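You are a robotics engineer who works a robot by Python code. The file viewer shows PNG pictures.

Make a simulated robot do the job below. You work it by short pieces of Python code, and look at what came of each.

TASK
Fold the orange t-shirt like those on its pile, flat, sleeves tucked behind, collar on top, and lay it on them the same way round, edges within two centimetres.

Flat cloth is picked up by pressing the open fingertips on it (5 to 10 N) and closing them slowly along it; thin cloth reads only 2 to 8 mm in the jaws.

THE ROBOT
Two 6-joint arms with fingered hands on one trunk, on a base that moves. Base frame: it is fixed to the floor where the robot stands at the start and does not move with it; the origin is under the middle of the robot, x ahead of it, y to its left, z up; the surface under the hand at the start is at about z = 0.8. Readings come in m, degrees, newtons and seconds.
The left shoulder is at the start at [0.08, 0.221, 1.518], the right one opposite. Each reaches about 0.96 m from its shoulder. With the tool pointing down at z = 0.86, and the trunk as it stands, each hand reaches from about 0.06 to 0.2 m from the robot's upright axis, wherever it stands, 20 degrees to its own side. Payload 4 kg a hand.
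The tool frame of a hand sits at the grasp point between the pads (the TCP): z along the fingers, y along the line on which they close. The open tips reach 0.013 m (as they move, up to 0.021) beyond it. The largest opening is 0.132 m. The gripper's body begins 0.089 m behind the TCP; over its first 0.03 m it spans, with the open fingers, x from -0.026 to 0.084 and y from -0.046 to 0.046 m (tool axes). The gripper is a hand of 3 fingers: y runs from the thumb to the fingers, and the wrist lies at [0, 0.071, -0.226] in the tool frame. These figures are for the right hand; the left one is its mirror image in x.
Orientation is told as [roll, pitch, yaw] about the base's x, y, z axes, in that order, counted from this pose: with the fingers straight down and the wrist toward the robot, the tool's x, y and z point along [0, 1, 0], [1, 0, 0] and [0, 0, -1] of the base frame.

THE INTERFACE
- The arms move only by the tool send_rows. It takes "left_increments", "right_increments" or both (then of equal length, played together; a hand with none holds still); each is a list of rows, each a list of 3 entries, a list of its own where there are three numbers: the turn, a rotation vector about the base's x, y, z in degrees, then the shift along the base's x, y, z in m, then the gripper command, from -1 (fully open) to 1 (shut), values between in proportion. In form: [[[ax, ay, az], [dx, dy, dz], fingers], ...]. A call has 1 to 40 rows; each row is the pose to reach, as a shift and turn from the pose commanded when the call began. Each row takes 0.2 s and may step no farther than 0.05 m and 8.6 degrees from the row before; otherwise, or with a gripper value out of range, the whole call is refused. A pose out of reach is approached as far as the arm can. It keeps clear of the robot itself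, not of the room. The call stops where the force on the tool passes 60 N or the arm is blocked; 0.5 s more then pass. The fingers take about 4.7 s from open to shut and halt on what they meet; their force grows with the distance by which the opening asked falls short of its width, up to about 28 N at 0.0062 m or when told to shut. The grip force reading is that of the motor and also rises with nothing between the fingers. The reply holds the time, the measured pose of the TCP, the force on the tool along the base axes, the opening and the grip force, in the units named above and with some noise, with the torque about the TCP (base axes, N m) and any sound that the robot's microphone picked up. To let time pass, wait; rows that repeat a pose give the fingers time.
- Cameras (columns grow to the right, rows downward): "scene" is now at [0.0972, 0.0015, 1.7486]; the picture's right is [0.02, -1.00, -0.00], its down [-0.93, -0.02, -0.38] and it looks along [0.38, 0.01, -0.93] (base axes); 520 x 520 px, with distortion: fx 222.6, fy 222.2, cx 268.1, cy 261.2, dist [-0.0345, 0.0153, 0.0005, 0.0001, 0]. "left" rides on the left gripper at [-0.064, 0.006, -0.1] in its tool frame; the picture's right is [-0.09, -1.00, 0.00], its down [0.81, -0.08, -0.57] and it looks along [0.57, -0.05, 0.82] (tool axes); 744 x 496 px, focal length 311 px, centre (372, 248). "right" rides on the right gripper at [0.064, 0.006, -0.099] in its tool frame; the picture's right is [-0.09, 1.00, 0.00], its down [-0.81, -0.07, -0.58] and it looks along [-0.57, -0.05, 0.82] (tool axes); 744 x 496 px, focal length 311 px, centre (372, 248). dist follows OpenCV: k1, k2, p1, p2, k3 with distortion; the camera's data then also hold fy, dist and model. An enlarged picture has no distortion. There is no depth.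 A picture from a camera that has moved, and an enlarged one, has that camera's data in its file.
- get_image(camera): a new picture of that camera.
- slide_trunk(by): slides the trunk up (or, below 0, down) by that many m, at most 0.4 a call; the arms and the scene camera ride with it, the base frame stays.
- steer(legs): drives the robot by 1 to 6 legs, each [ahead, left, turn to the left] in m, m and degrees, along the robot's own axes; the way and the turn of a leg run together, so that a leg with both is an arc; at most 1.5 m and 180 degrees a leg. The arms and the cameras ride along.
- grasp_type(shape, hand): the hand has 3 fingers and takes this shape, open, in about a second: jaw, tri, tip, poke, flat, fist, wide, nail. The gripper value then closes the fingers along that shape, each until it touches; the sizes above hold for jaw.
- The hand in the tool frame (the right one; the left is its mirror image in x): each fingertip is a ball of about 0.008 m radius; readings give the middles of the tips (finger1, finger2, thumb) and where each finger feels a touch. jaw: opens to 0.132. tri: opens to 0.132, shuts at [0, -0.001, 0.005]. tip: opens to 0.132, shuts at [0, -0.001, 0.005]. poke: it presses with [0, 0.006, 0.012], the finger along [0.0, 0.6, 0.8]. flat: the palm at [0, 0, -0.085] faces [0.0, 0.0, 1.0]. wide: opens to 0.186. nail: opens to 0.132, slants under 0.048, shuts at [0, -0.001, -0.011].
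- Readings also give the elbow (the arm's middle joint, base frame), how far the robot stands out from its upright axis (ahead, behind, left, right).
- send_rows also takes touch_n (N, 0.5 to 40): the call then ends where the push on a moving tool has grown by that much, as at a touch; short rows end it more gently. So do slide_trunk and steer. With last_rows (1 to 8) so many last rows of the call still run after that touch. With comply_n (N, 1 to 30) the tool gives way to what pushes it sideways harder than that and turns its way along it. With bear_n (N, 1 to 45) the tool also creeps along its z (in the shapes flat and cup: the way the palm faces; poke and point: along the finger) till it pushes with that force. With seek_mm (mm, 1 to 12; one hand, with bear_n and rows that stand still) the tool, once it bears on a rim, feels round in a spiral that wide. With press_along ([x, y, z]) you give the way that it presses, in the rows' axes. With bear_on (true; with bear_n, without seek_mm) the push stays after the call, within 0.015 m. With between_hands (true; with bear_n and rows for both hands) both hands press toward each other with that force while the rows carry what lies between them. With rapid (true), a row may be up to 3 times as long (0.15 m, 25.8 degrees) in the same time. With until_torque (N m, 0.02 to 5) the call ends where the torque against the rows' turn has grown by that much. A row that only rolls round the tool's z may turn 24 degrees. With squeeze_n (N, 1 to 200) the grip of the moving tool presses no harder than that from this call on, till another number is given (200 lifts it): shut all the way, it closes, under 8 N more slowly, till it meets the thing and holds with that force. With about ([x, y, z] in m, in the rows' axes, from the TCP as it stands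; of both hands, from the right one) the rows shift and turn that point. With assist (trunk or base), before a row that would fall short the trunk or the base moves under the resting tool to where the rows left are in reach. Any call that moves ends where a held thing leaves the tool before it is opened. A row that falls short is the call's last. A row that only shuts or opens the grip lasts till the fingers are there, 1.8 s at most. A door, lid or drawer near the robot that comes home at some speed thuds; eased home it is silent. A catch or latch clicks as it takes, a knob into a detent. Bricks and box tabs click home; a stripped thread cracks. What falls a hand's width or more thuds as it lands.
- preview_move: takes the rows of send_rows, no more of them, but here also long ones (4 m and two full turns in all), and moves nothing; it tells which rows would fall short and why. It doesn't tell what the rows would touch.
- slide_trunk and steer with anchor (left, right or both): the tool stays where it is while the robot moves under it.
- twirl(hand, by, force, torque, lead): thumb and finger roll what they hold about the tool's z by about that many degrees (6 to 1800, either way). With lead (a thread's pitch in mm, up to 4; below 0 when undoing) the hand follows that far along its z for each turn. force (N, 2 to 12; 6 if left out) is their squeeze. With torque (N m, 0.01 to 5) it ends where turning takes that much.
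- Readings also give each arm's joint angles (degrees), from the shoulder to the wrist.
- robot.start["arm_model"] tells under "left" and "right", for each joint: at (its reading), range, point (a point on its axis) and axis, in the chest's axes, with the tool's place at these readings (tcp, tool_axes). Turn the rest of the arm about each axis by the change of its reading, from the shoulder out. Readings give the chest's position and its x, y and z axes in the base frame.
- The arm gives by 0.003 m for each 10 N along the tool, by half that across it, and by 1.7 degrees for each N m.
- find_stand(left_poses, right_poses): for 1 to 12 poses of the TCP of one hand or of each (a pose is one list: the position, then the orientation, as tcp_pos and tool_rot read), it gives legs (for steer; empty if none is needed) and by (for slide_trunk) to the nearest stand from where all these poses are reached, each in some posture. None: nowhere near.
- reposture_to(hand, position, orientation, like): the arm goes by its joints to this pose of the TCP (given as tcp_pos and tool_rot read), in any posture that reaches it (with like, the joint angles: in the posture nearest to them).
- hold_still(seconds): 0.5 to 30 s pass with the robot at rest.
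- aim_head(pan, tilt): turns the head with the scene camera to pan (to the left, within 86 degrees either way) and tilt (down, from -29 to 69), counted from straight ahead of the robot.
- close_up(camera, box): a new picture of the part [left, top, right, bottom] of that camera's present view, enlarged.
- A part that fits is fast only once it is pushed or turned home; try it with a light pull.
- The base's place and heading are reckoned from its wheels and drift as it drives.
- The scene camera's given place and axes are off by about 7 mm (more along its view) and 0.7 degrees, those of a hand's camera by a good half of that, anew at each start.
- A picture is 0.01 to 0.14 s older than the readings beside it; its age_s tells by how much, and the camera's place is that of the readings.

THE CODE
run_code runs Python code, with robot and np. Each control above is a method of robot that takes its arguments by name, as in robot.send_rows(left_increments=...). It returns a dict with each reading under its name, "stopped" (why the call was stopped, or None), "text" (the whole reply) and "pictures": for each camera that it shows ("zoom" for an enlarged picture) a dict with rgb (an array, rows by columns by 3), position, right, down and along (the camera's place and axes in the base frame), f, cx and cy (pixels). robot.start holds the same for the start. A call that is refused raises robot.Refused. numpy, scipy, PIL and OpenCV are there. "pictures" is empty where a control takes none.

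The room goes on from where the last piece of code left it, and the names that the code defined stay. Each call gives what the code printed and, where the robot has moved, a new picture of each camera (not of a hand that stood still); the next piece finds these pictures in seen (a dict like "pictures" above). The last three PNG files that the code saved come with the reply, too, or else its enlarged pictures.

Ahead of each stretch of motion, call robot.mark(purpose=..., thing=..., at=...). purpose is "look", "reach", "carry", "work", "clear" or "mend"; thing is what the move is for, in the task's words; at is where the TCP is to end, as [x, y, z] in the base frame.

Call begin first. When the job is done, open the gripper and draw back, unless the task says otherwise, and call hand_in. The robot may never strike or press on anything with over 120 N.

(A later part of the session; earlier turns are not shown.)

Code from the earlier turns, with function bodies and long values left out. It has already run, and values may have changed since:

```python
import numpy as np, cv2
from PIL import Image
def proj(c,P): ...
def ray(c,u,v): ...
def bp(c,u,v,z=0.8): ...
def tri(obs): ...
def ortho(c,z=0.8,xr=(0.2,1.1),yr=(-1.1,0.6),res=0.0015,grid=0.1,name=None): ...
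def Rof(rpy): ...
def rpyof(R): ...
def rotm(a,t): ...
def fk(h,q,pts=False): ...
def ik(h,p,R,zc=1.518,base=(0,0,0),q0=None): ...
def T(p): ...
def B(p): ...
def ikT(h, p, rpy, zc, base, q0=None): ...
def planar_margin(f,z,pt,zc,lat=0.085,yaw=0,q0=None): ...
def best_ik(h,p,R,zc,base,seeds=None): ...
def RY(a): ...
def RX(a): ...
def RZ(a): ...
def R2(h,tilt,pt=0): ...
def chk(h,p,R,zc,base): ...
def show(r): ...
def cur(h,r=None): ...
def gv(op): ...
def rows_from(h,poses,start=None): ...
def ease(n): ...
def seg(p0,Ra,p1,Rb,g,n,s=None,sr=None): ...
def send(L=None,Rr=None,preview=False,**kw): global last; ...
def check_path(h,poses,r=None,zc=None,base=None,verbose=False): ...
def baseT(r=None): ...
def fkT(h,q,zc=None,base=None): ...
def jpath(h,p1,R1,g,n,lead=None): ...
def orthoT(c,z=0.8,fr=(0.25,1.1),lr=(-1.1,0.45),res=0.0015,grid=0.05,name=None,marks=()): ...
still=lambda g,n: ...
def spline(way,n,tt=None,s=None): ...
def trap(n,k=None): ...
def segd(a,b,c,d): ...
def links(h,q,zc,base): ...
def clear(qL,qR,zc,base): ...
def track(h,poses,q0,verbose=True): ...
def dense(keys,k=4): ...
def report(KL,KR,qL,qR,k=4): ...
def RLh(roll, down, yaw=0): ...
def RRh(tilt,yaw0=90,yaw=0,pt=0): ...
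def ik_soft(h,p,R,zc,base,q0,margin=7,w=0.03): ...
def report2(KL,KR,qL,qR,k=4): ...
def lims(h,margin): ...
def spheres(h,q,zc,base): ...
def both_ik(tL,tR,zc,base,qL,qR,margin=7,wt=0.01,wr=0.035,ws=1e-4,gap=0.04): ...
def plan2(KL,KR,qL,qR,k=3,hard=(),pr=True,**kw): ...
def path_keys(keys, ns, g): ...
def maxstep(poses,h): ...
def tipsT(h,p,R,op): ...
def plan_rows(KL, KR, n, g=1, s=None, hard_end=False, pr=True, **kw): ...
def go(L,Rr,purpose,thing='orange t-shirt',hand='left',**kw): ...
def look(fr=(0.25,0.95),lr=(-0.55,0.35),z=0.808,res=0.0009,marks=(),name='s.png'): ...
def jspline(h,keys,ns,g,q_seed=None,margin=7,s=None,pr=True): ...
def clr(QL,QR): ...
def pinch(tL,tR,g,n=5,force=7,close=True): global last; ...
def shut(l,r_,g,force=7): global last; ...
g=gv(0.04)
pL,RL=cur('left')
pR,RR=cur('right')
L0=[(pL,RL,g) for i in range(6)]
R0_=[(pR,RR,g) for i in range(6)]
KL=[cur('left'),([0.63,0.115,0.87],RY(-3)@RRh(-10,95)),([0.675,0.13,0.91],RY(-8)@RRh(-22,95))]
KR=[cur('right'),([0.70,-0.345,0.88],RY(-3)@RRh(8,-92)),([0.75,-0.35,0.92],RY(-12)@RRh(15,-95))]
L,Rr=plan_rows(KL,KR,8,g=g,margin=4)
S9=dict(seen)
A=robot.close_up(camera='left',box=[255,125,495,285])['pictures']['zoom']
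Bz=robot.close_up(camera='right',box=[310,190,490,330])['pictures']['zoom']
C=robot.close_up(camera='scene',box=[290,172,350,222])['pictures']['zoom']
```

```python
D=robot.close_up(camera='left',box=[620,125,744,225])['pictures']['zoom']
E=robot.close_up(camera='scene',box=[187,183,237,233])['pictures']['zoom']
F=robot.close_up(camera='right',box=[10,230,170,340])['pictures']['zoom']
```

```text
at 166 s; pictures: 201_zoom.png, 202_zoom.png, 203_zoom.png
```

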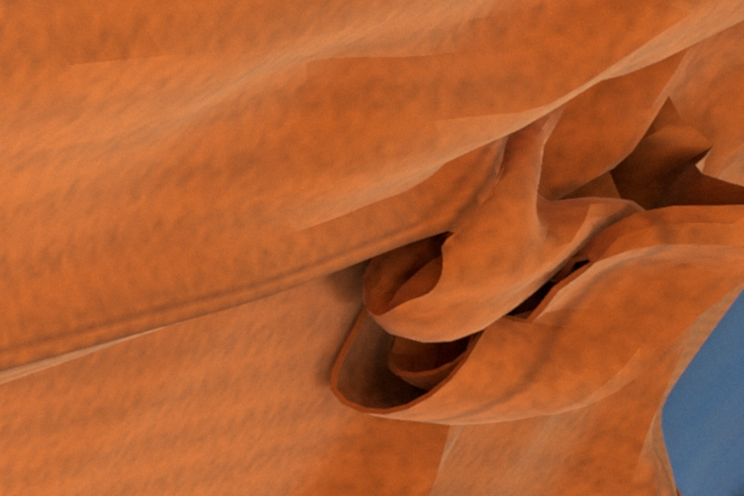

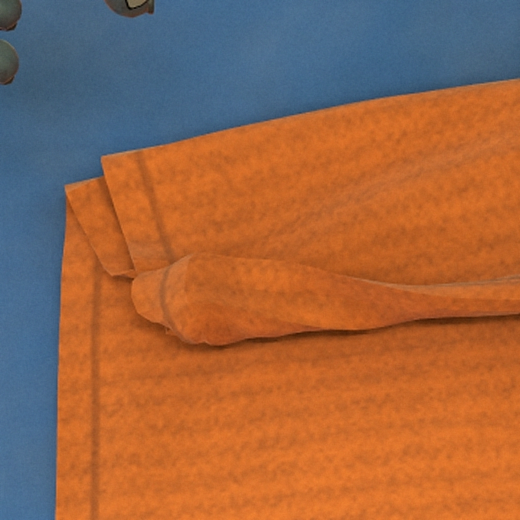

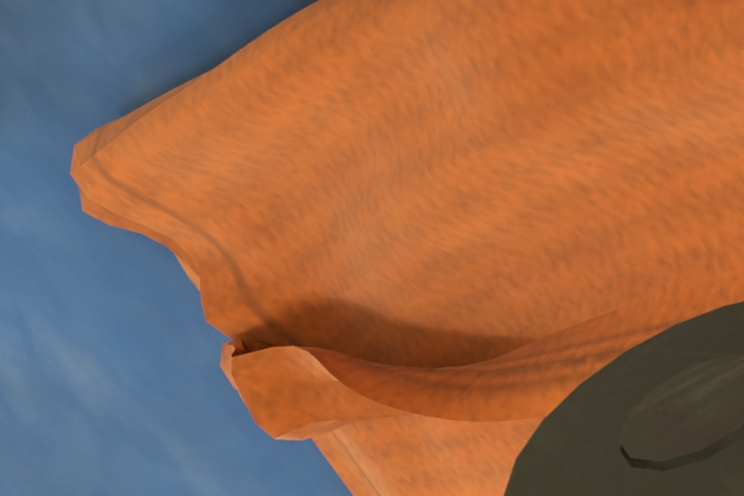

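```python
for nm,o in {'lobe top':[(Bz,422,172),(C,192,209)],'cuff edge corner':[(Bz,203,303),(C,127,255)],'lower corner':[(Bz,225,415),(C,115,365)],'lower corner2':[(Bz,355,450),(C,190,360)],'underarm lobe':[(Bz,205,360),(C,112,327)],
 'hem neck':[(A,230,365),(E,133,278)],'bulb top':[(A,410,343),(E,190,255)],'bulb low':[(A,325,462),(E,185,343)],'outer fold':[(A,112,52),(E,102,157)],'inner fold':[(A,36,113),(E,65,186)]}.items():
    p,res=tri(o);print(nm,T(p),np.round(res,0).tolist())
print(T(bp(S9['left'],293,142,0.815)),T(bp(S9['left'],330,243,0.815)),T(bp(S9['left'],326,435,0.803)))
print(T(tri([(A,230,365),(F,235,348)])[0]),T(tri([(A,112,52),(F,75,147)])[0]))
print('Y junction',T(tri([(S9['right'],505,113),(C,335,108)])[0]),'neck pt',T(bp(S9['right'],732,170,0.805)))
```

```text
lobe top [ 0.72  -0.34   0.841] [[-67.0, -18.0], [25.0, 8.0]]
cuff edge corner [ 0.691 -0.301  0.844] [[-27.0, -8.0], [11.0, 6.0]]
lower corner [ 0.648 -0.295  0.822] [[-10.0, -3.0], [5.0, 2.0]]
lower corner2 [ 0.646 -0.328  0.83 ] [[-10.0, -3.0], [5.0, 2.0]]
underarm lobe [ 0.666 -0.294  0.826] [[-13.0, -4.0], [6.0, 3.0]]
hem neck [0.63  0.124 0.829] [[-1.0, 1.0], [1.0, -0.0]]
bulb top [0.636 0.094 0.842] [[-26.0, 15.0], [14.0, -9.0]]
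bulb low [0.601 0.099 0.829] [[-4.0, 2.0], [3.0, -1.0]]
outer fold [0.692 0.148 0.822] [[2.0, -1.0], [-1.0, 1.0]]
inner fold [0.679 0.161 0.82 ] [[-0.0, 0.0], [0.0, 0.0]]
[0.69  0.146 0.815] [0.622 0.118 0.815] [0.365 0.101 0.803]
[0.62  0.119 0.815] [0.685 0.145 0.811]
Y junction [ 0.785 -0.402  0.844] neck pt [ 0.739 -0.524  0.805]
at 166 s; pictures: none, as the robot has not moved
```

```python
gl=gv(0.036);gr=gv(0.042)
KL=[cur('left'),([0.652,0.097,0.865],RY(-2)@RRh(-6,100)),([0.648,0.093,0.828],RRh(0,106))]
KR=[cur('right'),([0.703,-0.327,0.875],RY(-2)@RRh(4,-90)),([0.70,-0.325,0.842],RRh(0,-90))]
L,Rr=plan_rows(KL,KR,10,g=(gl,gr),hard_end=True,margin=4)
if go(L,Rr,'mend'):
    last=robot.send_rows(left_increments=still(gl,7),bear_n=4);show(last)
    robot.close_up(camera='right',box=[260,150,500,330])
    robot.close_up(camera='left',box=[260,140,500,320])
    robot.close_up(camera='scene',box=[285,160,345,220])
```

```text
e0.0000 aa0.331 tt0.178 zmin0.853 dev [1. 0. 0.] [1. 0. 0.] end [ 11.  26.  75.  40. -96. 101.] [  1.  38.  58.  40. -95.  93.] (np.float64(0.013), np.float64(3.5)) (np.float64(0.014), np.float64(2.9))
left T [0.648 0.093 0.828] rpyT [  0.    0.1 105.9] F [-1.9 -1.6  0.2] open 0.0359 g 0.1 q [ 11.  26.  77.  40. -96. 101.]
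right T [ 0.7   -0.325  0.842] rpyT [ -0.1   0.2 -89.9] F [-0.3  0.3  0.1] open 0.0421 g 0.0 q [  1.  37.  60.  40. -96.  94.]
base T [ 0.017 -0.166] -0.1 chest z 1.3419 t 168.5 stopped None
left T [0.648 0.093 0.819] rpyT [ -0.1   0.  105.8] F [-2.7 -1.1  3.7] open 0.0359 g 0.1 q [ 11.  26.  75.  40. -95. 100.]
right T [ 0.7   -0.325  0.842] rpyT [ -0.1   0.2 -89.9] F [-0.3  0.6  0.1] open 0.0421 g 0.1 q [  1.  37.  60.  40. -96.  94.]
base T [ 0.017 -0.166] -0.1 chest z 1.342 t 170.1 stopped None
at 170 s; pictures: scene, right, left, 207_zoom.png, 208_zoom.png, 209_zoom.png
```

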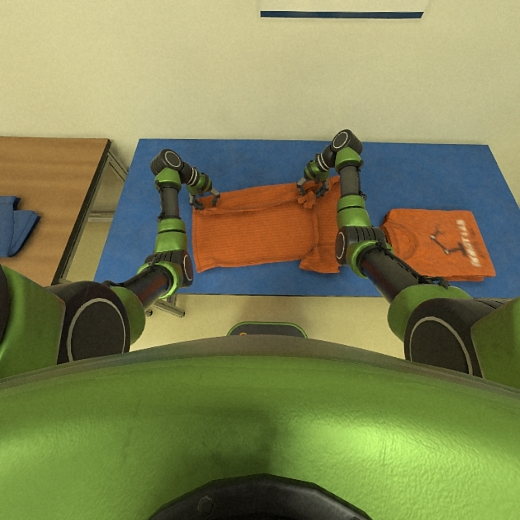

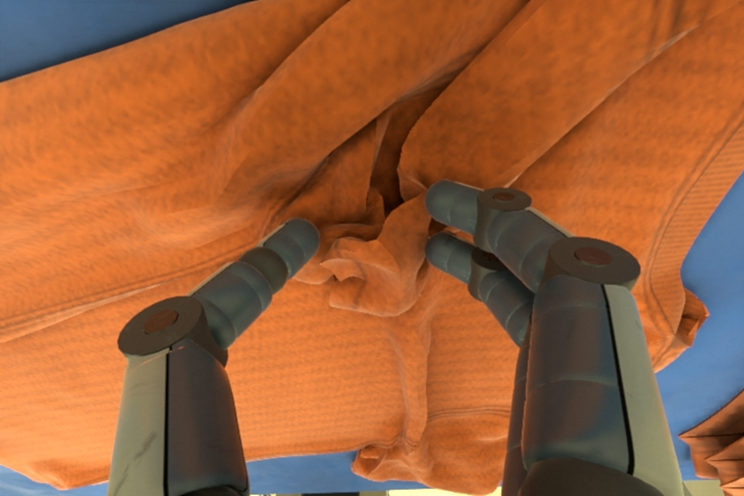

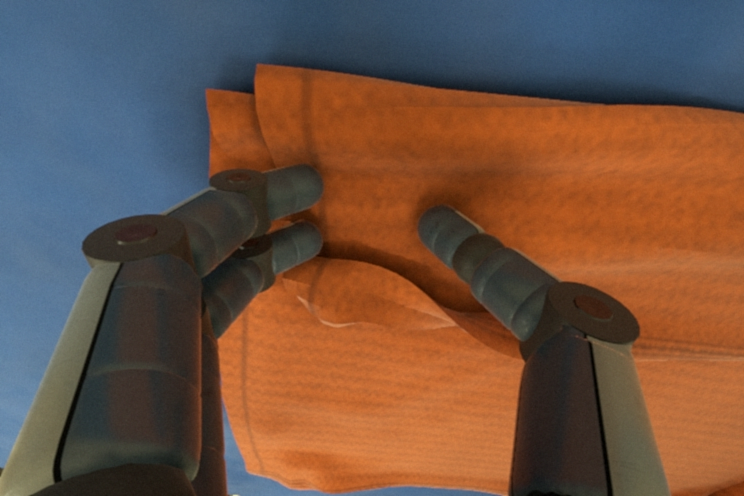

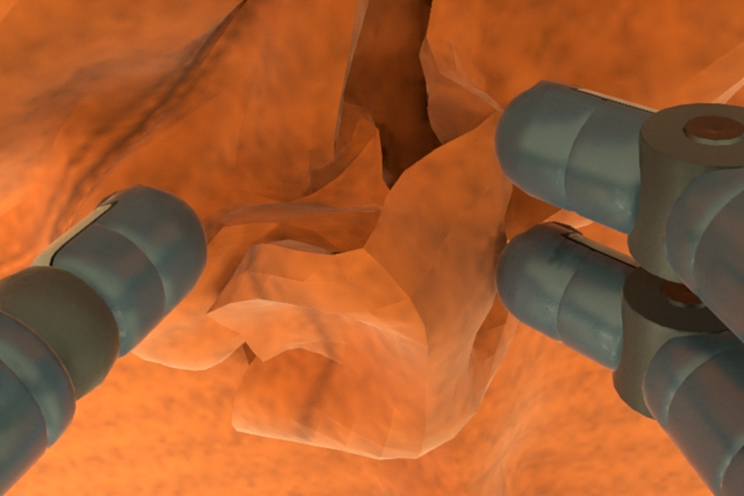

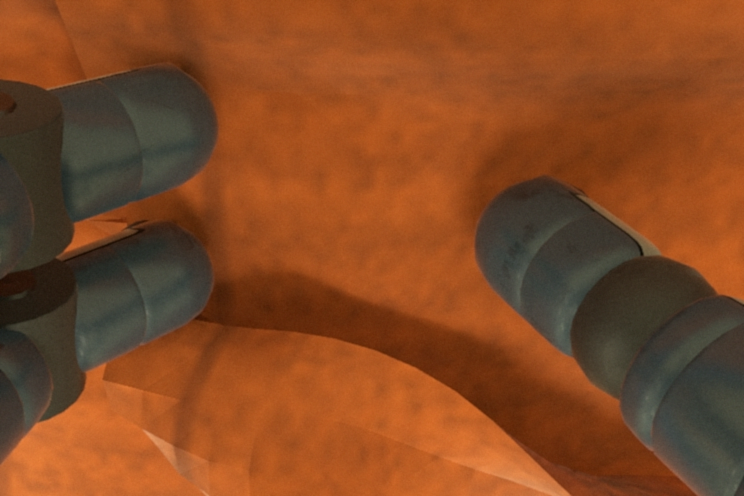

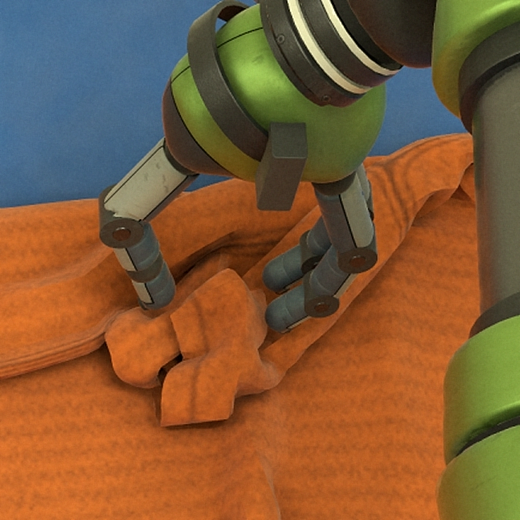

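```python
pR,RR=cur('right')
robot.mark(purpose='mend',thing='orange t-shirt',at=B([0.691,-0.325,0.84]).tolist())
Rr=[(pR+np.array([-0.009,0,-0.002])*min(1,(i+1)/2),RR,gg) for i,gg in enumerate([gr,gr,0.7,1,1])]
send(None,Rr)
last=robot.send_rows(left_increments=still(list(np.linspace(gl,1,7)[1:])+[1],0),bear_n=4);show(last)
robot.close_up(camera='right',box=[260,150,500,330])
robot.close_up(camera='left',box=[260,140,500,320])
```

```text
left T [0.648 0.092 0.819] rpyT [ -0.1  -0.1 105.8] F [-2.8 -0.9  3. ] open 0.0371 g 0.0 q [ 11.  26.  75.  40. -95. 100.]
right T [ 0.691 -0.325  0.84 ] rpyT [ -0.1   0.2 -89.9] F [ 0.4 -0.5  0.4] open 0.0113 g 28.0 q [  1.  35.  63.  41. -97.  94.]
base T [ 0.017 -0.166] -0.1 chest z 1.3419 t 172.8 stopped None
left T [0.648 0.093 0.815] rpyT [ -0.1   0.  105.9] F [-2.7 -0.4  4.4] open 0.0066 g 27.8 q [ 11.  26.  74.  40. -95. 100.]
right T [ 0.69  -0.325  0.84 ] rpyT [ -0.1   0.2 -89.9] F [ 0.6 -0.6  0.6] open 0.0101 g 28.0 q [  1.  35.  63.  41. -97.  94.]
base T [ 0.017 -0.166] -0.1 chest z 1.3419 t 177.0 stopped None
at 177 s; pictures: scene, right, left, 213_zoom.png, 214_zoom.png
```

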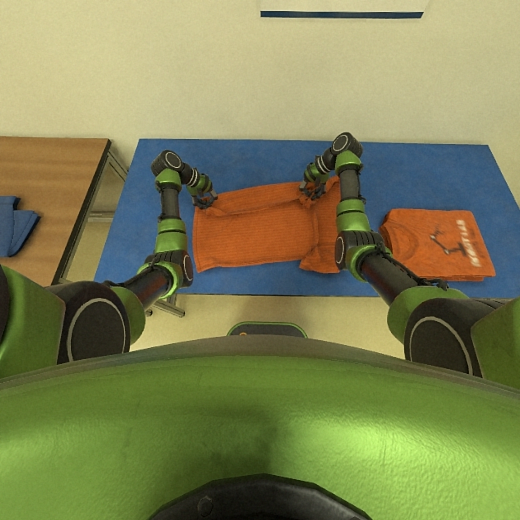

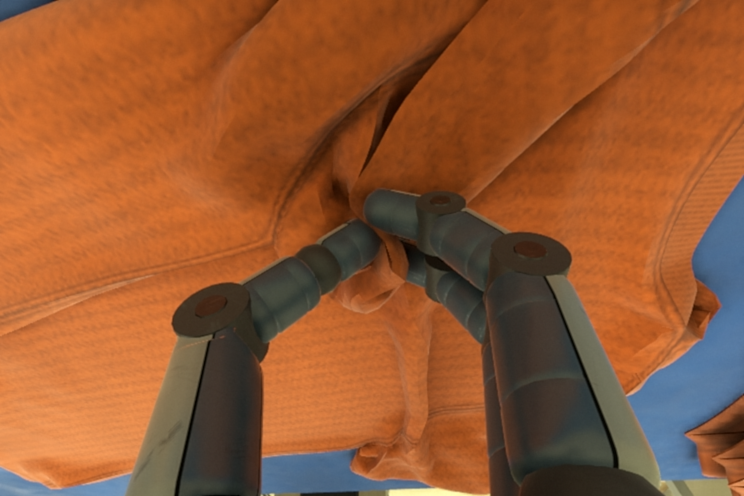

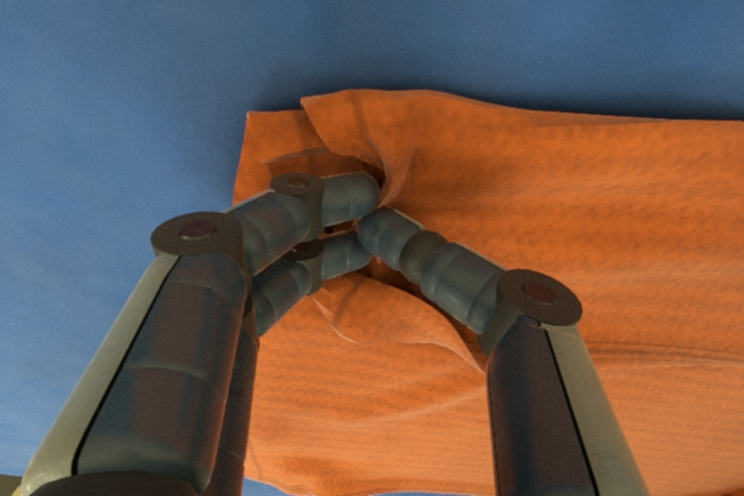

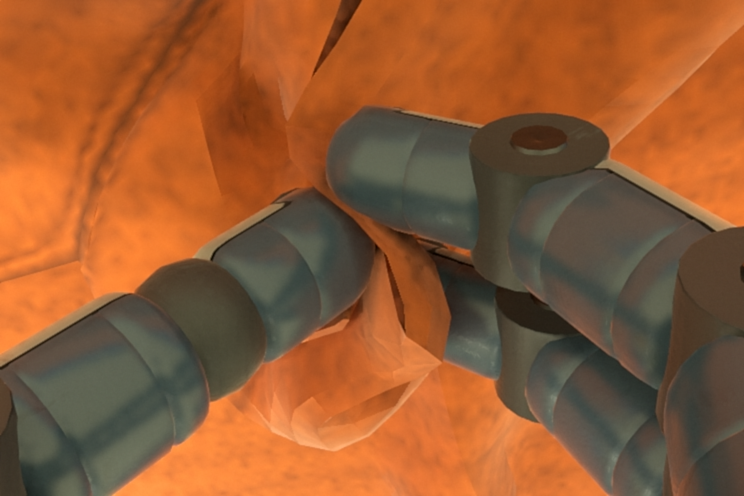

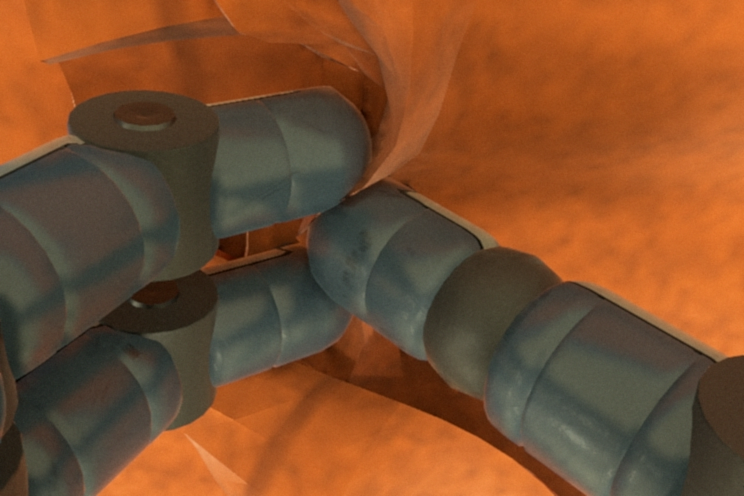

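```python
KL=[cur('left'),([0.655,0.096,0.85],RRh(-4,104)),([0.72,0.11,0.91],RY(-10)@RRh(-15,98))]
KR=[cur('right'),([0.70,-0.328,0.89],RY(-4)@RRh(6,-90)),([0.77,-0.34,0.98],RY(-18)@RRh(22,-92))]
L,Rr=plan_rows(KL,KR,11,margin=4)
if go(L,Rr,'mend'): 
    robot.close_up(camera='scene',box=[180,120,380,290])
    robot.close_up(camera='scene',box=[290,130,360,210])
```

```text
e0.0000 aa0.333 tt0.179 zmin0.845 dev [1. 0. 0.] [2. 0. 0.] end [  17.   39.   63.   57. -100.   88.] [  9.  43.  63.  63. -96.  86.] (np.float64(0.016), np.float64(2.5)) (np.float64(0.019), np.float64(3.1))
left T [0.72  0.109 0.908] rpyT [-8.2 15.2 95.8] F [-3.2 -3.4 -0.8] open 0.0062 g 27.5 q [  17.   38.   65.   57. -100.   89.]
right T [ 0.77 -0.34  0.98] rpyT [ 18.7  20.4 -85.5] F [ 0.5 -0.1 -2.3] open 0.0101 g 28.4 q [  9.  42.  66.  64. -96.  87.]
base T [ 0.017 -0.166] -0.1 chest z 1.3419 t 179.8 stopped None
at 180 s; pictures: scene, right, left, 218_zoom.png, 219_zoom.png
```

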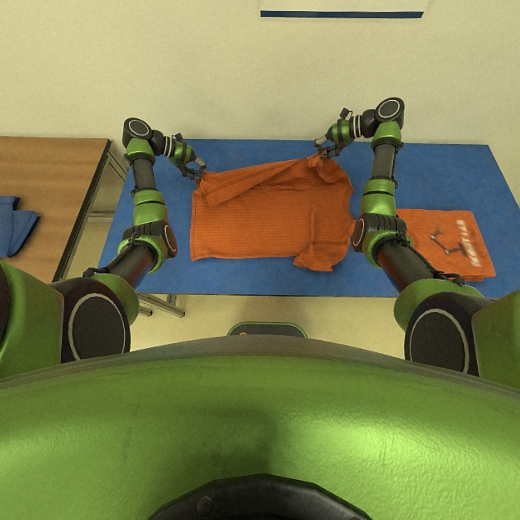

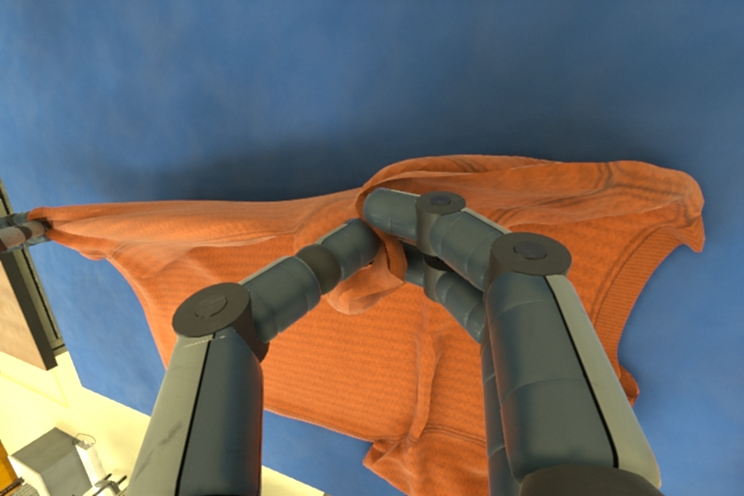

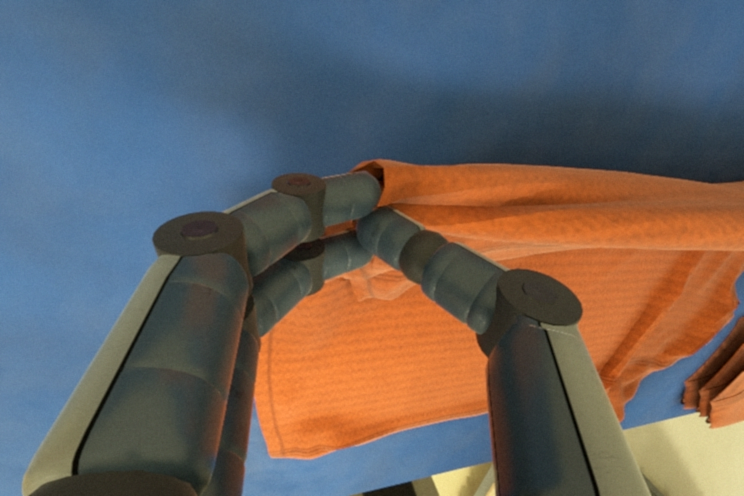

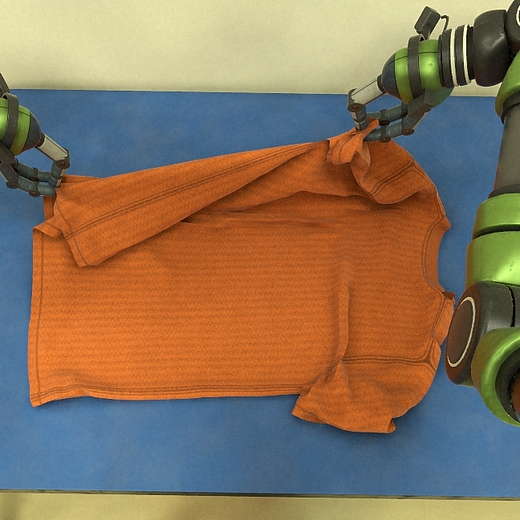

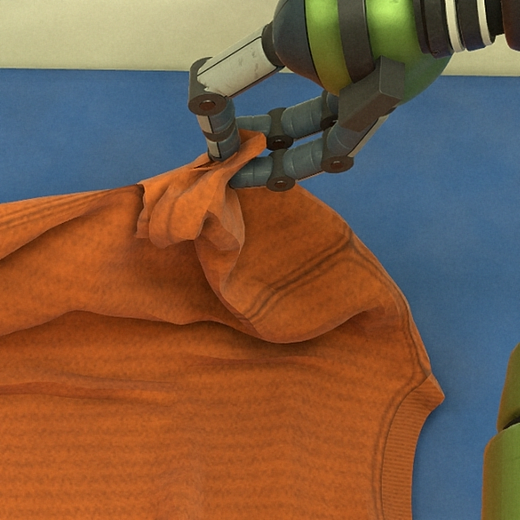

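```python
S10=dict(seen)
ZS=look(fr=(0.28,0.95),lr=(-0.65,0.25),z=0.805)
zz=robot.close_up(camera='scene',box=[185,160,245,220])['pictures']['zoom'];Image.fromarray(zz['rgb']).save('z1.png')
zr=robot.close_up(camera='right',box=[10,180,190,300])['pictures']['zoom'];Image.fromarray(zr['rgb']).save('z2.png')
print('near hem corner L',T(bp(S10['left'],270,457,0.803)),'far neck R',T(bp(S10['right'],702,250,0.805)),'near neck R',T(bp(S10['right'],630,400,0.81)))
```

```text
near hem corner L [0.412 0.132 0.803] far neck R [ 0.73  -0.52   0.805] near neck R [ 0.597 -0.504  0.81 ]
at 180 s; pictures: s.png, z1.png, z2.png
```

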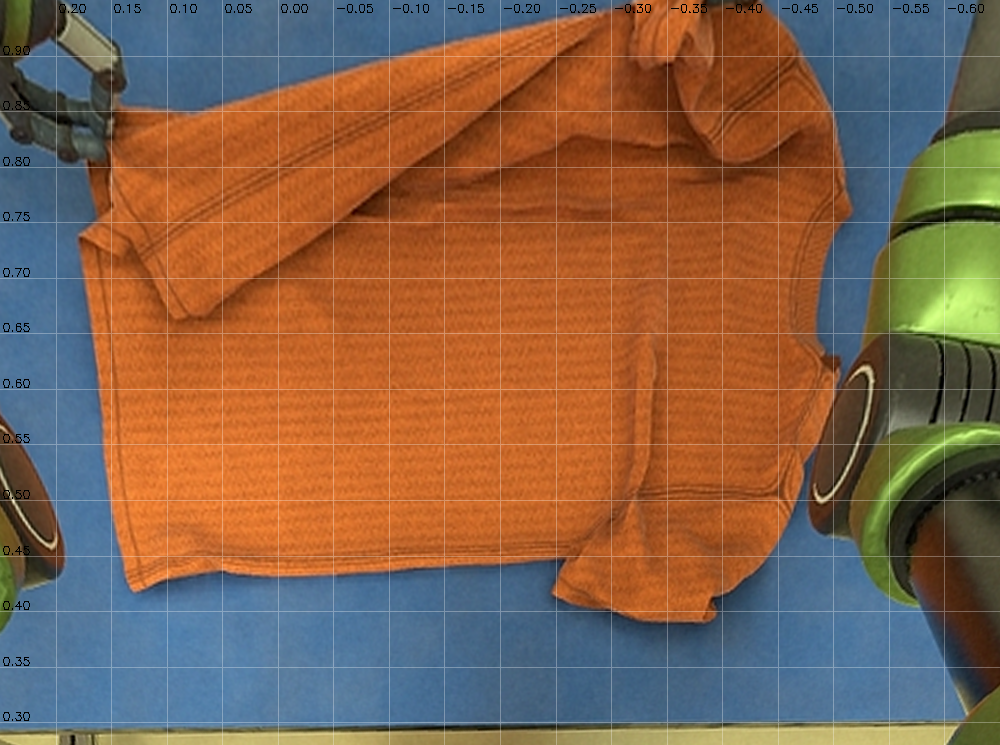

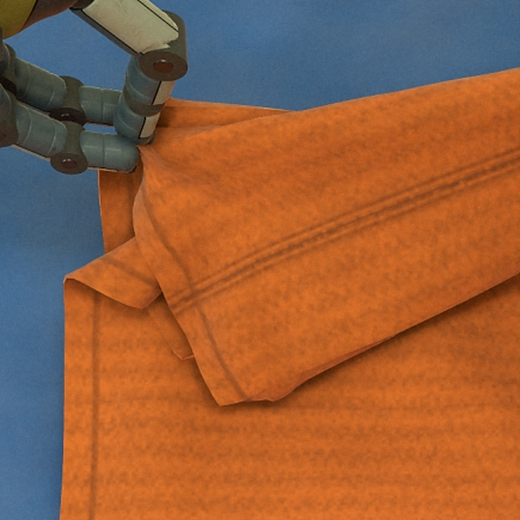

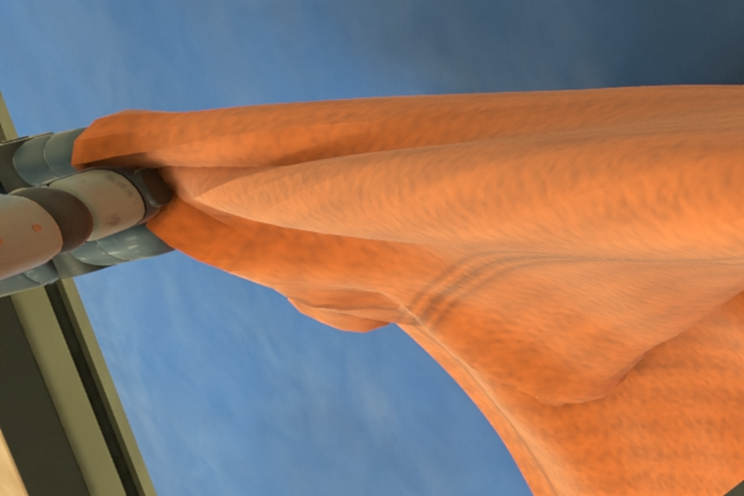

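```python
for nm,o in {'seam end':[(zz,168,308),(zr,405,322)],'back fold':[(zz,220,404),(zr,535,403)],'back inner':[(zz,65,277),(zr,292,300)]}.items():
    p,res=tri(o);print(nm,T(p),np.round(res,0).tolist(),'dist to pinch',np.linalg.norm(T(p)-cur('left')[0]).round(3))
```

```text
seam end [0.67  0.1   0.858] [[9.0, 14.0], [-25.0, -8.0]] dist to pinch 0.072
back fold [0.635 0.078 0.837] [[6.0, 9.0], [-16.0, -5.0]] dist to pinch 0.116
back inner [0.676 0.145 0.867] [[11.0, 18.0], [-34.0, -11.0]] dist to pinch 0.07
at 180 s; pictures: none, as the robot has not moved
```

```python
KL=[cur('left'),([0.755,0.112,0.872],RY(-12)@RRh(-10,98)),([0.782,0.113,0.842],RY(-15)@RRh(-5,96)),([0.764,0.113,0.828],RY(-10)@RRh(-3,96))]
KR=[cur('right'),([0.735,-0.33,0.945],RY(-12)@RRh(16,-96)),([0.68,-0.32,0.89],RY(-4)@RRh(8,-104)),([0.638,-0.31,0.842],RRh(0,-115))]
L,Rr=plan_rows(KL,KR,13,margin=4)
if go(L,Rr,'work'): ZS=look(fr=(0.28,0.95),lr=(-0.65,0.25))
```

```text
e0.0000 aa0.353 tt0.132 zmin0.852 dev [1. 0. 0.] [1. 0. 0.] end [ 13.  48.  36.  46. -84.  74.] [ -1.  22.  85.  36. -86. 120.] (np.float64(0.017), np.float64(1.9)) (np.float64(0.019), np.float64(4.1))
left T [0.764 0.113 0.828] rpyT [-9.7  4.7 95.1] F [-2.4 -2.2 -0.4] open 0.0062 g 27.7 q [ 13.  46.  40.  46. -85.  75.]
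right T [ 0.638 -0.309  0.841] rpyT [  -0.2    0.4 -115. ] F [ 1.1 -0.3 -0.3] open 0.0086 g 28.2 q [ -1.  21.  86.  36. -87. 121.]
base T [ 0.017 -0.166] -0.1 chest z 1.3419 t 183.9 stopped None
at 184 s; pictures: scene, right, left, s.png
```

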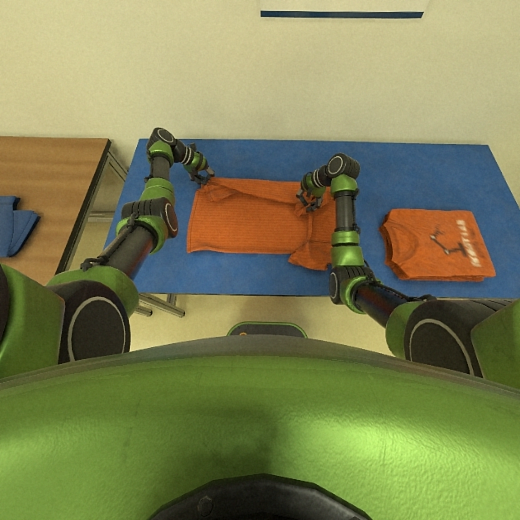

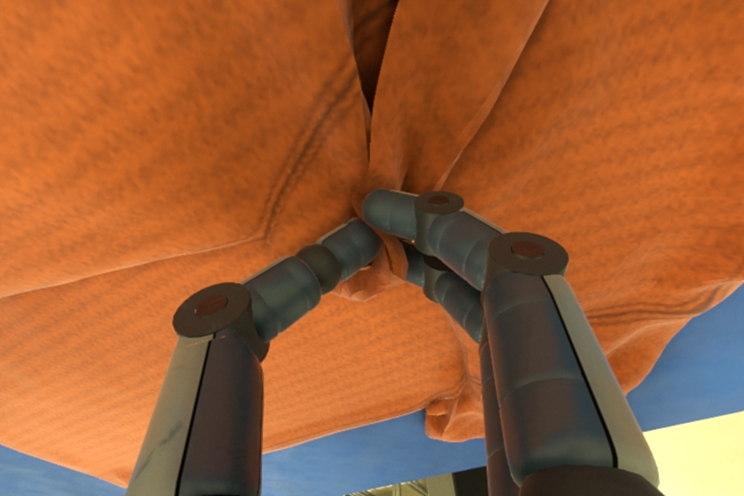

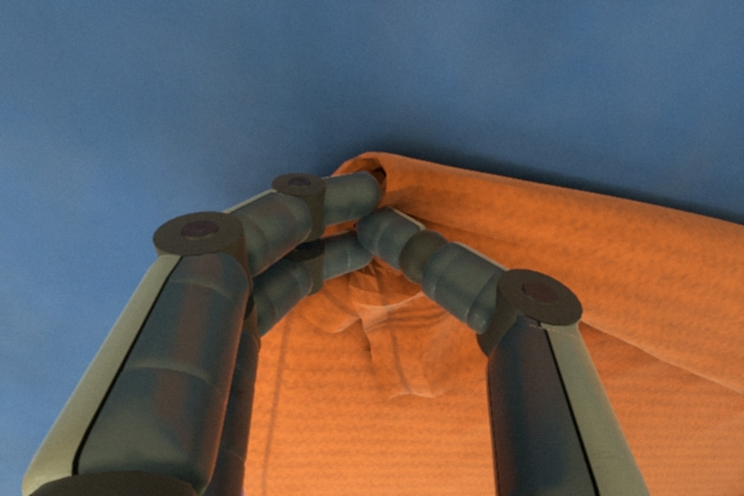

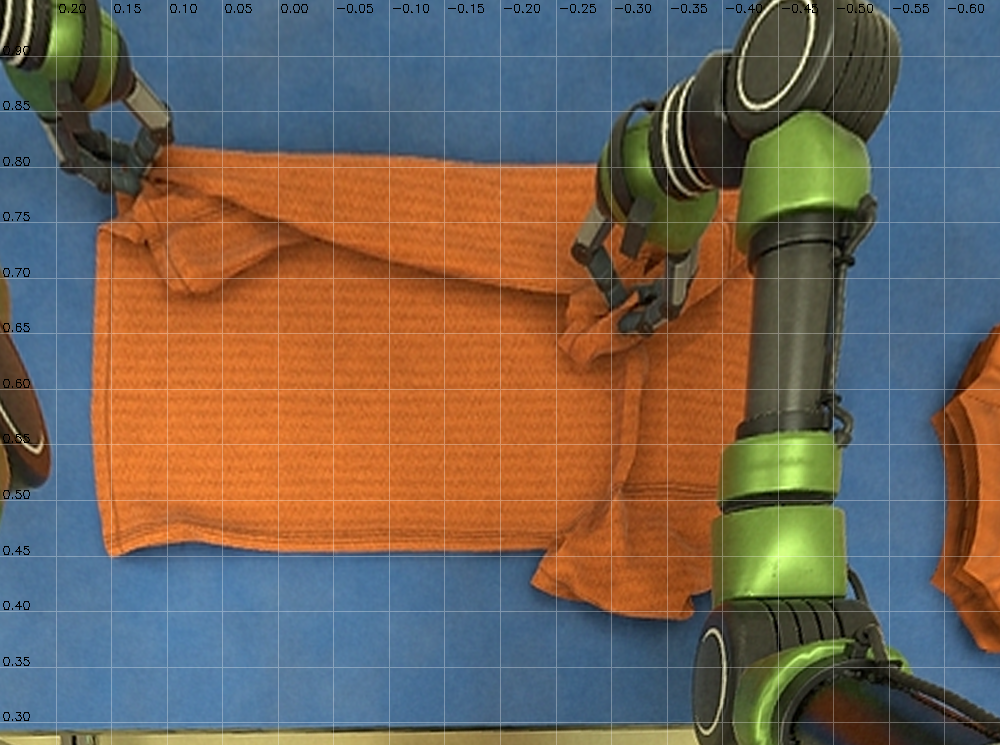

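```python
g=gv(0.04)
pL,RL=cur('left');pR,RR=cur('right')
L0=[(pL,RL,g) for i in range(6)];R0_=[(pR,RR,g) for i in range(6)]
KL=[cur('left'),([0.755,0.118,0.87],RY(-10)@RRh(-10,95)),([0.72,0.13,0.91],RY(-8)@RRh(-22,95))]
KR=[cur('right'),([0.645,-0.315,0.885],RRh(8,-110)),([0.68,-0.37,0.93],RY(-6)@RRh(30,-100))]
L,Rr=plan_rows(KL,KR,8,g=g,margin=4)
if go(L0+L,R0_+Rr,'clear'): ZS=look(fr=(0.28,0.95),lr=(-0.65,0.25))
```

```text
e0.0000 aa0.356 tt0.136 zmin0.861 dev [0. 0. 0.] [3. 0. 0.] end [  21.   44.   50.   63. -104.   81.] [  15.   33.   71.   70. -101.  100.] (np.float64(0.022), np.float64(3.1)) (np.float64(0.022), np.float64(5.3))
left T [0.719 0.13  0.911] rpyT [-6.3 22.1 92.1] F [-3.6 -2.8  0.2] open 0.0394 g 0.0 q [  21.   44.   53.   63. -104.   83.]
right T [ 0.68  -0.37   0.931] rpyT [  1.   28.7 -98.4] F [-0.3 -1.1 -1.9] open 0.0402 g 0.0 q [  16.   32.   73.   71. -101.  101.]
base T [ 0.017 -0.166] -0.1 chest z 1.3419 t 187.9 stopped None
at 188 s; pictures: scene, right, left, s.png
```

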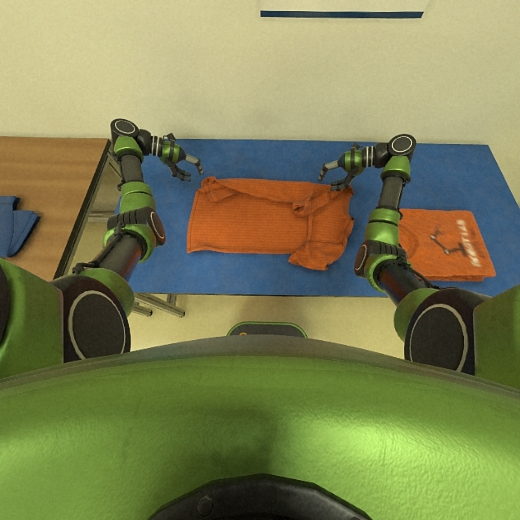

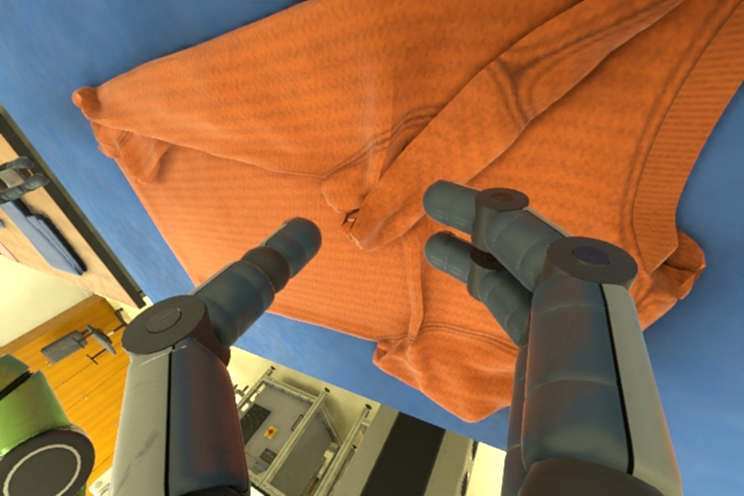

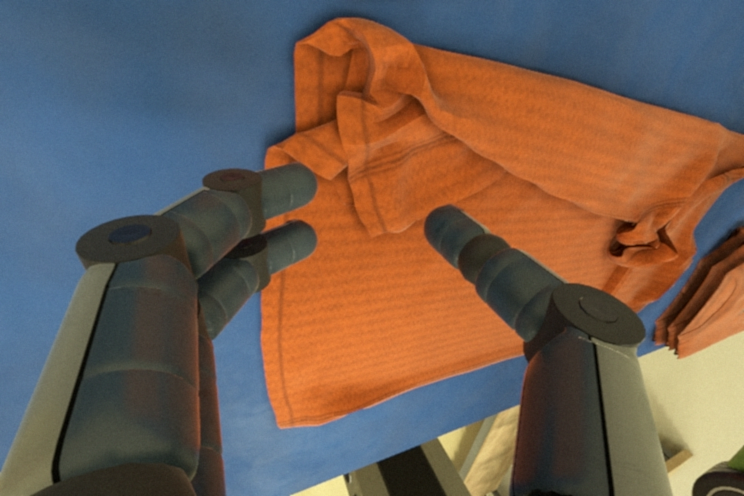

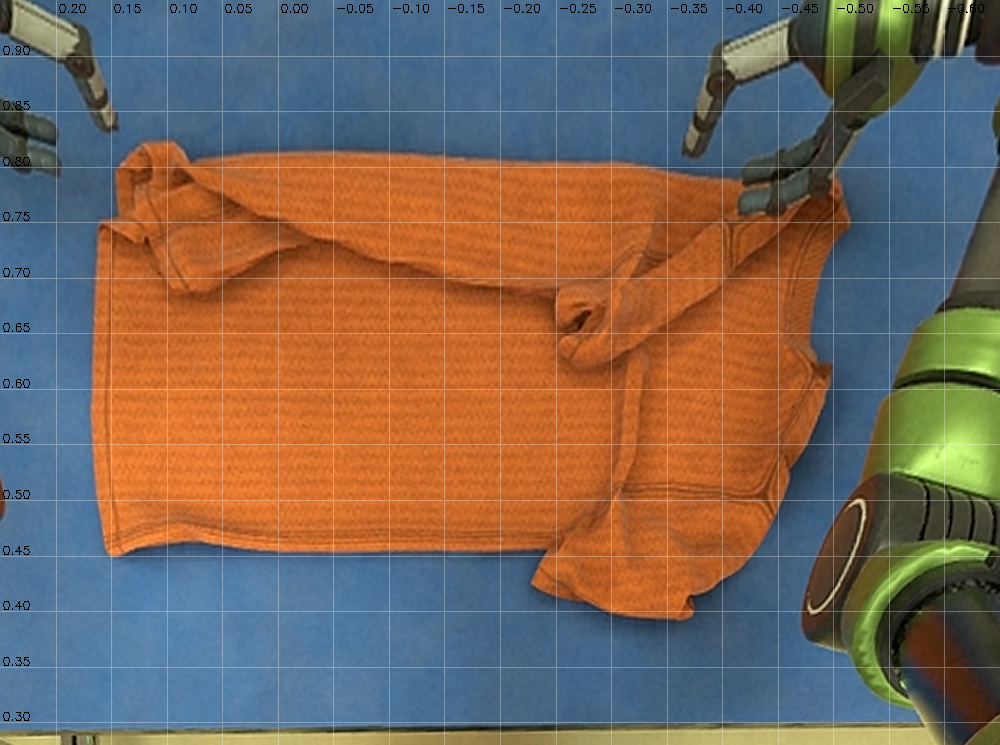

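```python
S11=dict(seen)
A=robot.close_up(camera='left',box=[250,0,550,250])['pictures']['zoom']
Bz=robot.close_up(camera='right',box=[300,20,600,270])['pictures']['zoom']
C=robot.close_up(camera='scene',box=[283,172,358,232])['pictures']['zoom']
```

```text
at 188 s; pictures: 235_zoom.png, 236_zoom.png, 237_zoom.png
```

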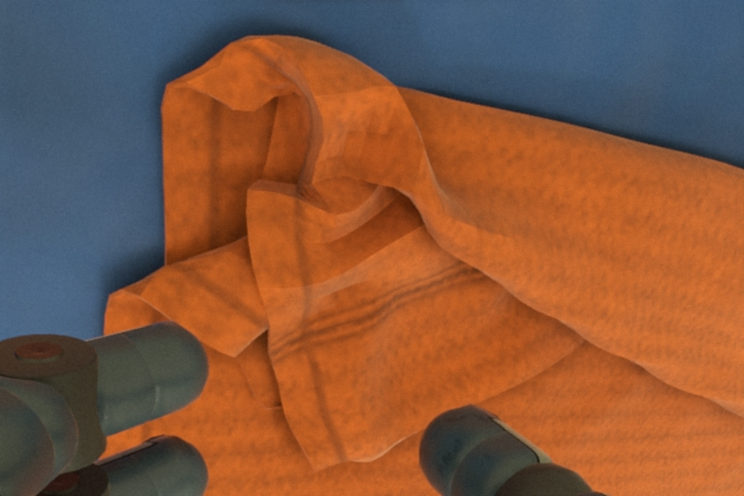

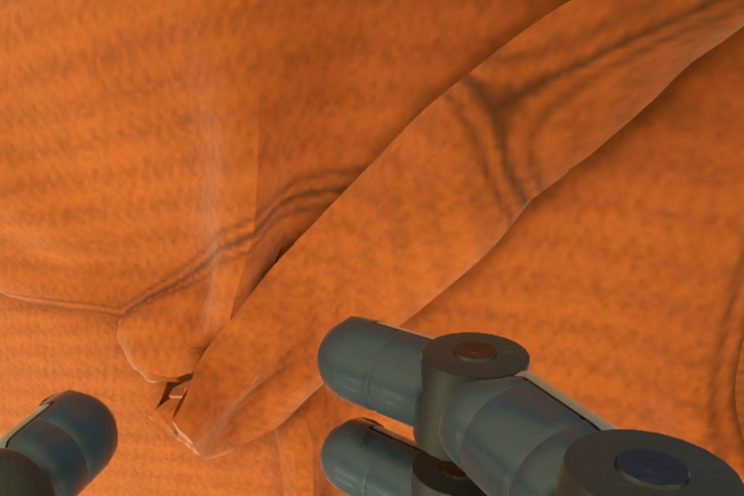

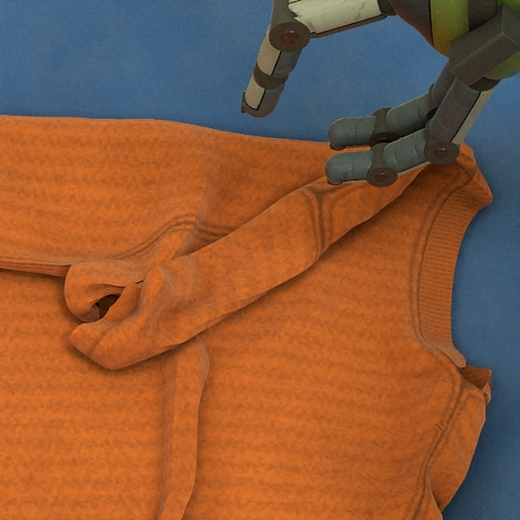

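```python
D=robot.close_up(camera='left',box=[595,170,744,280])['pictures']['zoom']
E=robot.close_up(camera='scene',box=[185,168,245,218])['pictures']['zoom']
F=robot.close_up(camera='scene',box=[280,210,360,280])['pictures']['zoom']
```

```text
at 188 s; pictures: 238_zoom.png, 239_zoom.png, 240_zoom.png
```

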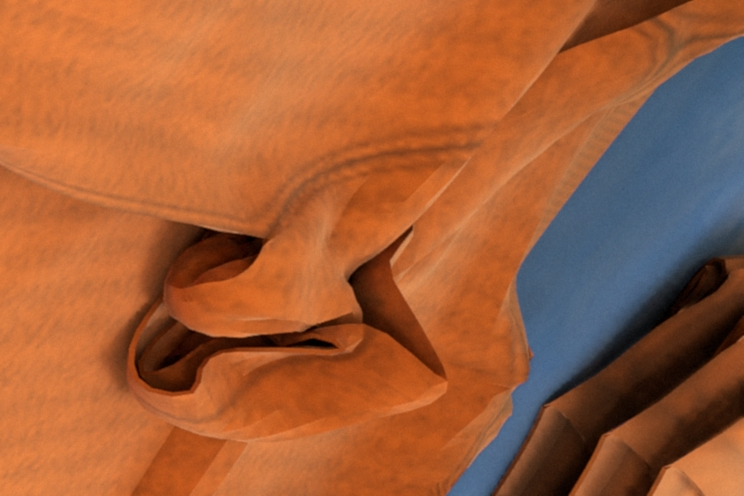

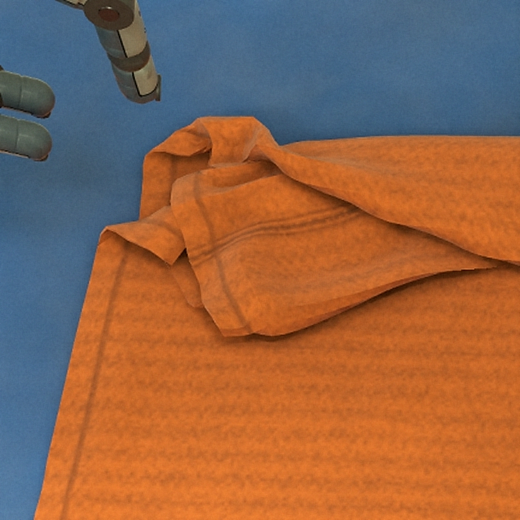

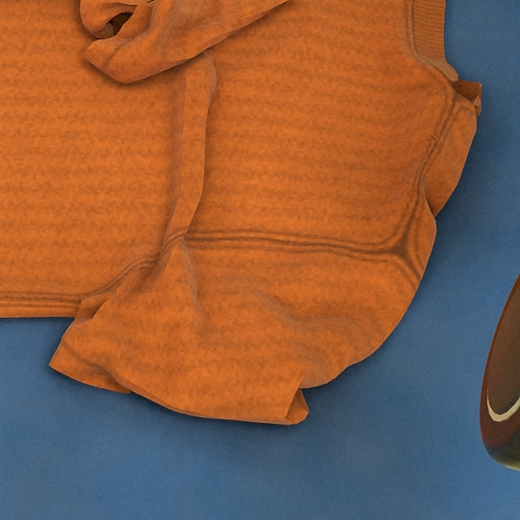

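```python
for nm,o in {'seam end':[(A,272,358),(E,188,263)],'back fold':[(A,318,468),(E,220,333)],'crumple top':[(A,255,36),(E,200,118)],'far corner':[(A,165,86),(E,145,155)],
 'Y':[(Bz,495,103),(C,322,192)],'armpit':[(Bz,120,315),(C,70,268)],'cuff near':[(Bz,200,455),(C,113,368)],'armpit2':[(Bz,120,315),(D,268,236)],'cuff near2':[(Bz,152,415),(D,135,372)]}.items():
    p,res=tri(o);print(nm,T(p),np.round(res,0).tolist())
for u,v in [(200,365),(250,295),(330,205),(310,400),(440,290)]: print(T(bp(Bz,u,v,0.83)))
```

```text
seam end [0.715 0.109 0.825] [[1.0, -0.0], [-0.0, 0.0]]
back fold [0.674 0.088 0.825] [[-0.0, 0.0], [0.0, -0.0]]
crumple top [0.8   0.117 0.825] [[17.0, -13.0], [-7.0, 7.0]]
far corner [0.784 0.142 0.82 ] [[4.0, -3.0], [-2.0, 2.0]]
Y [ 0.72  -0.403  0.84 ] [[-15.0, -5.0], [6.0, 3.0]]
armpit [ 0.669 -0.255  0.826] [[-13.0, -6.0], [6.0, 8.0]]
cuff near [ 0.602 -0.278  0.827] [[-9.0, -4.0], [6.0, 5.0]]
armpit2 [ 0.666 -0.258  0.822] [[-0.0, -1.0], [0.0, 1.0]]
cuff near2 [ 0.617 -0.253  0.814] [[1.0, -8.0], [2.0, 14.0]]
[ 0.646 -0.297  0.83 ]
[ 0.673 -0.326  0.83 ]
[ 0.699 -0.359  0.83 ]
[ 0.632 -0.342  0.83 ]
[ 0.671 -0.39   0.83 ]
at 188 s; pictures: none, as the robot has not moved
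```

```python
g=gv(0.012)
KL=[cur('left'),([0.722,0.097,0.865],RY(-5)@RRh(-6,96)),([0.722,0.092,0.829],RY(-3)@RRh(0,96))]
KR=[cur('right'),([0.644,-0.305,0.875],RRh(8,-110)),([0.640,-0.299,0.834],RRh(0,-115))]
L,Rr=plan_rows(KL,KR,10,g=g,hard_end=True,margin=4)
if go(L,Rr,'work'):
    last=robot.send_rows(left_increments=still(g,7),right_increments=still(g,7),bear_n=3);show(last)
    robot.close_up(camera='scene',box=[180,150,370,280])
```

```text
e0.0000 aa0.308 tt0.131 zmin0.854 dev [1. 0. 0.] [2. 0. 0.] end [ 10.  41.  51.  40. -91.  86.] [ -3.  22.  83.  35. -85. 121.] (np.float64(0.014), np.float64(3.1)) (np.float64(0.017), np.float64(4.6))
left T [0.722 0.092 0.829] rpyT [-3.2  0.2 95.9] F [-2.3 -1.2  0.6] open 0.0113 g 0.1 q [ 10.  40.  53.  40. -92.  87.]
right T [ 0.64  -0.299  0.834] rpyT [   0.     0.3 -114.8] F [ 0.5 -1.   0.1] open 0.0121 g 0.0 q [ -2.  21.  85.  35. -85. 121.]
base T [ 0.017 -0.166] -0.1 chest z 1.3419 t 190.4 stopped None
left T [0.723 0.092 0.822] rpyT [-3.2  0.1 95.9] F [-2.3 -1.6  0.2] open 0.0113 g 0.0 q [ 10.  40.  52.  40. -91.  86.]
right T [ 0.64  -0.299  0.827] rpyT [   0.1    0.3 -114.8] F [ 0.1 -0.3  0.5] open 0.0117 g 0.0 q [ -2.  21.  84.  35. -84. 120.]
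base T [ 0.017 -0.166] -0.1 chest z 1.3419 t 192.5 stopped None
at 193 s; pictures: scene, right, left, 244_zoom.png
```

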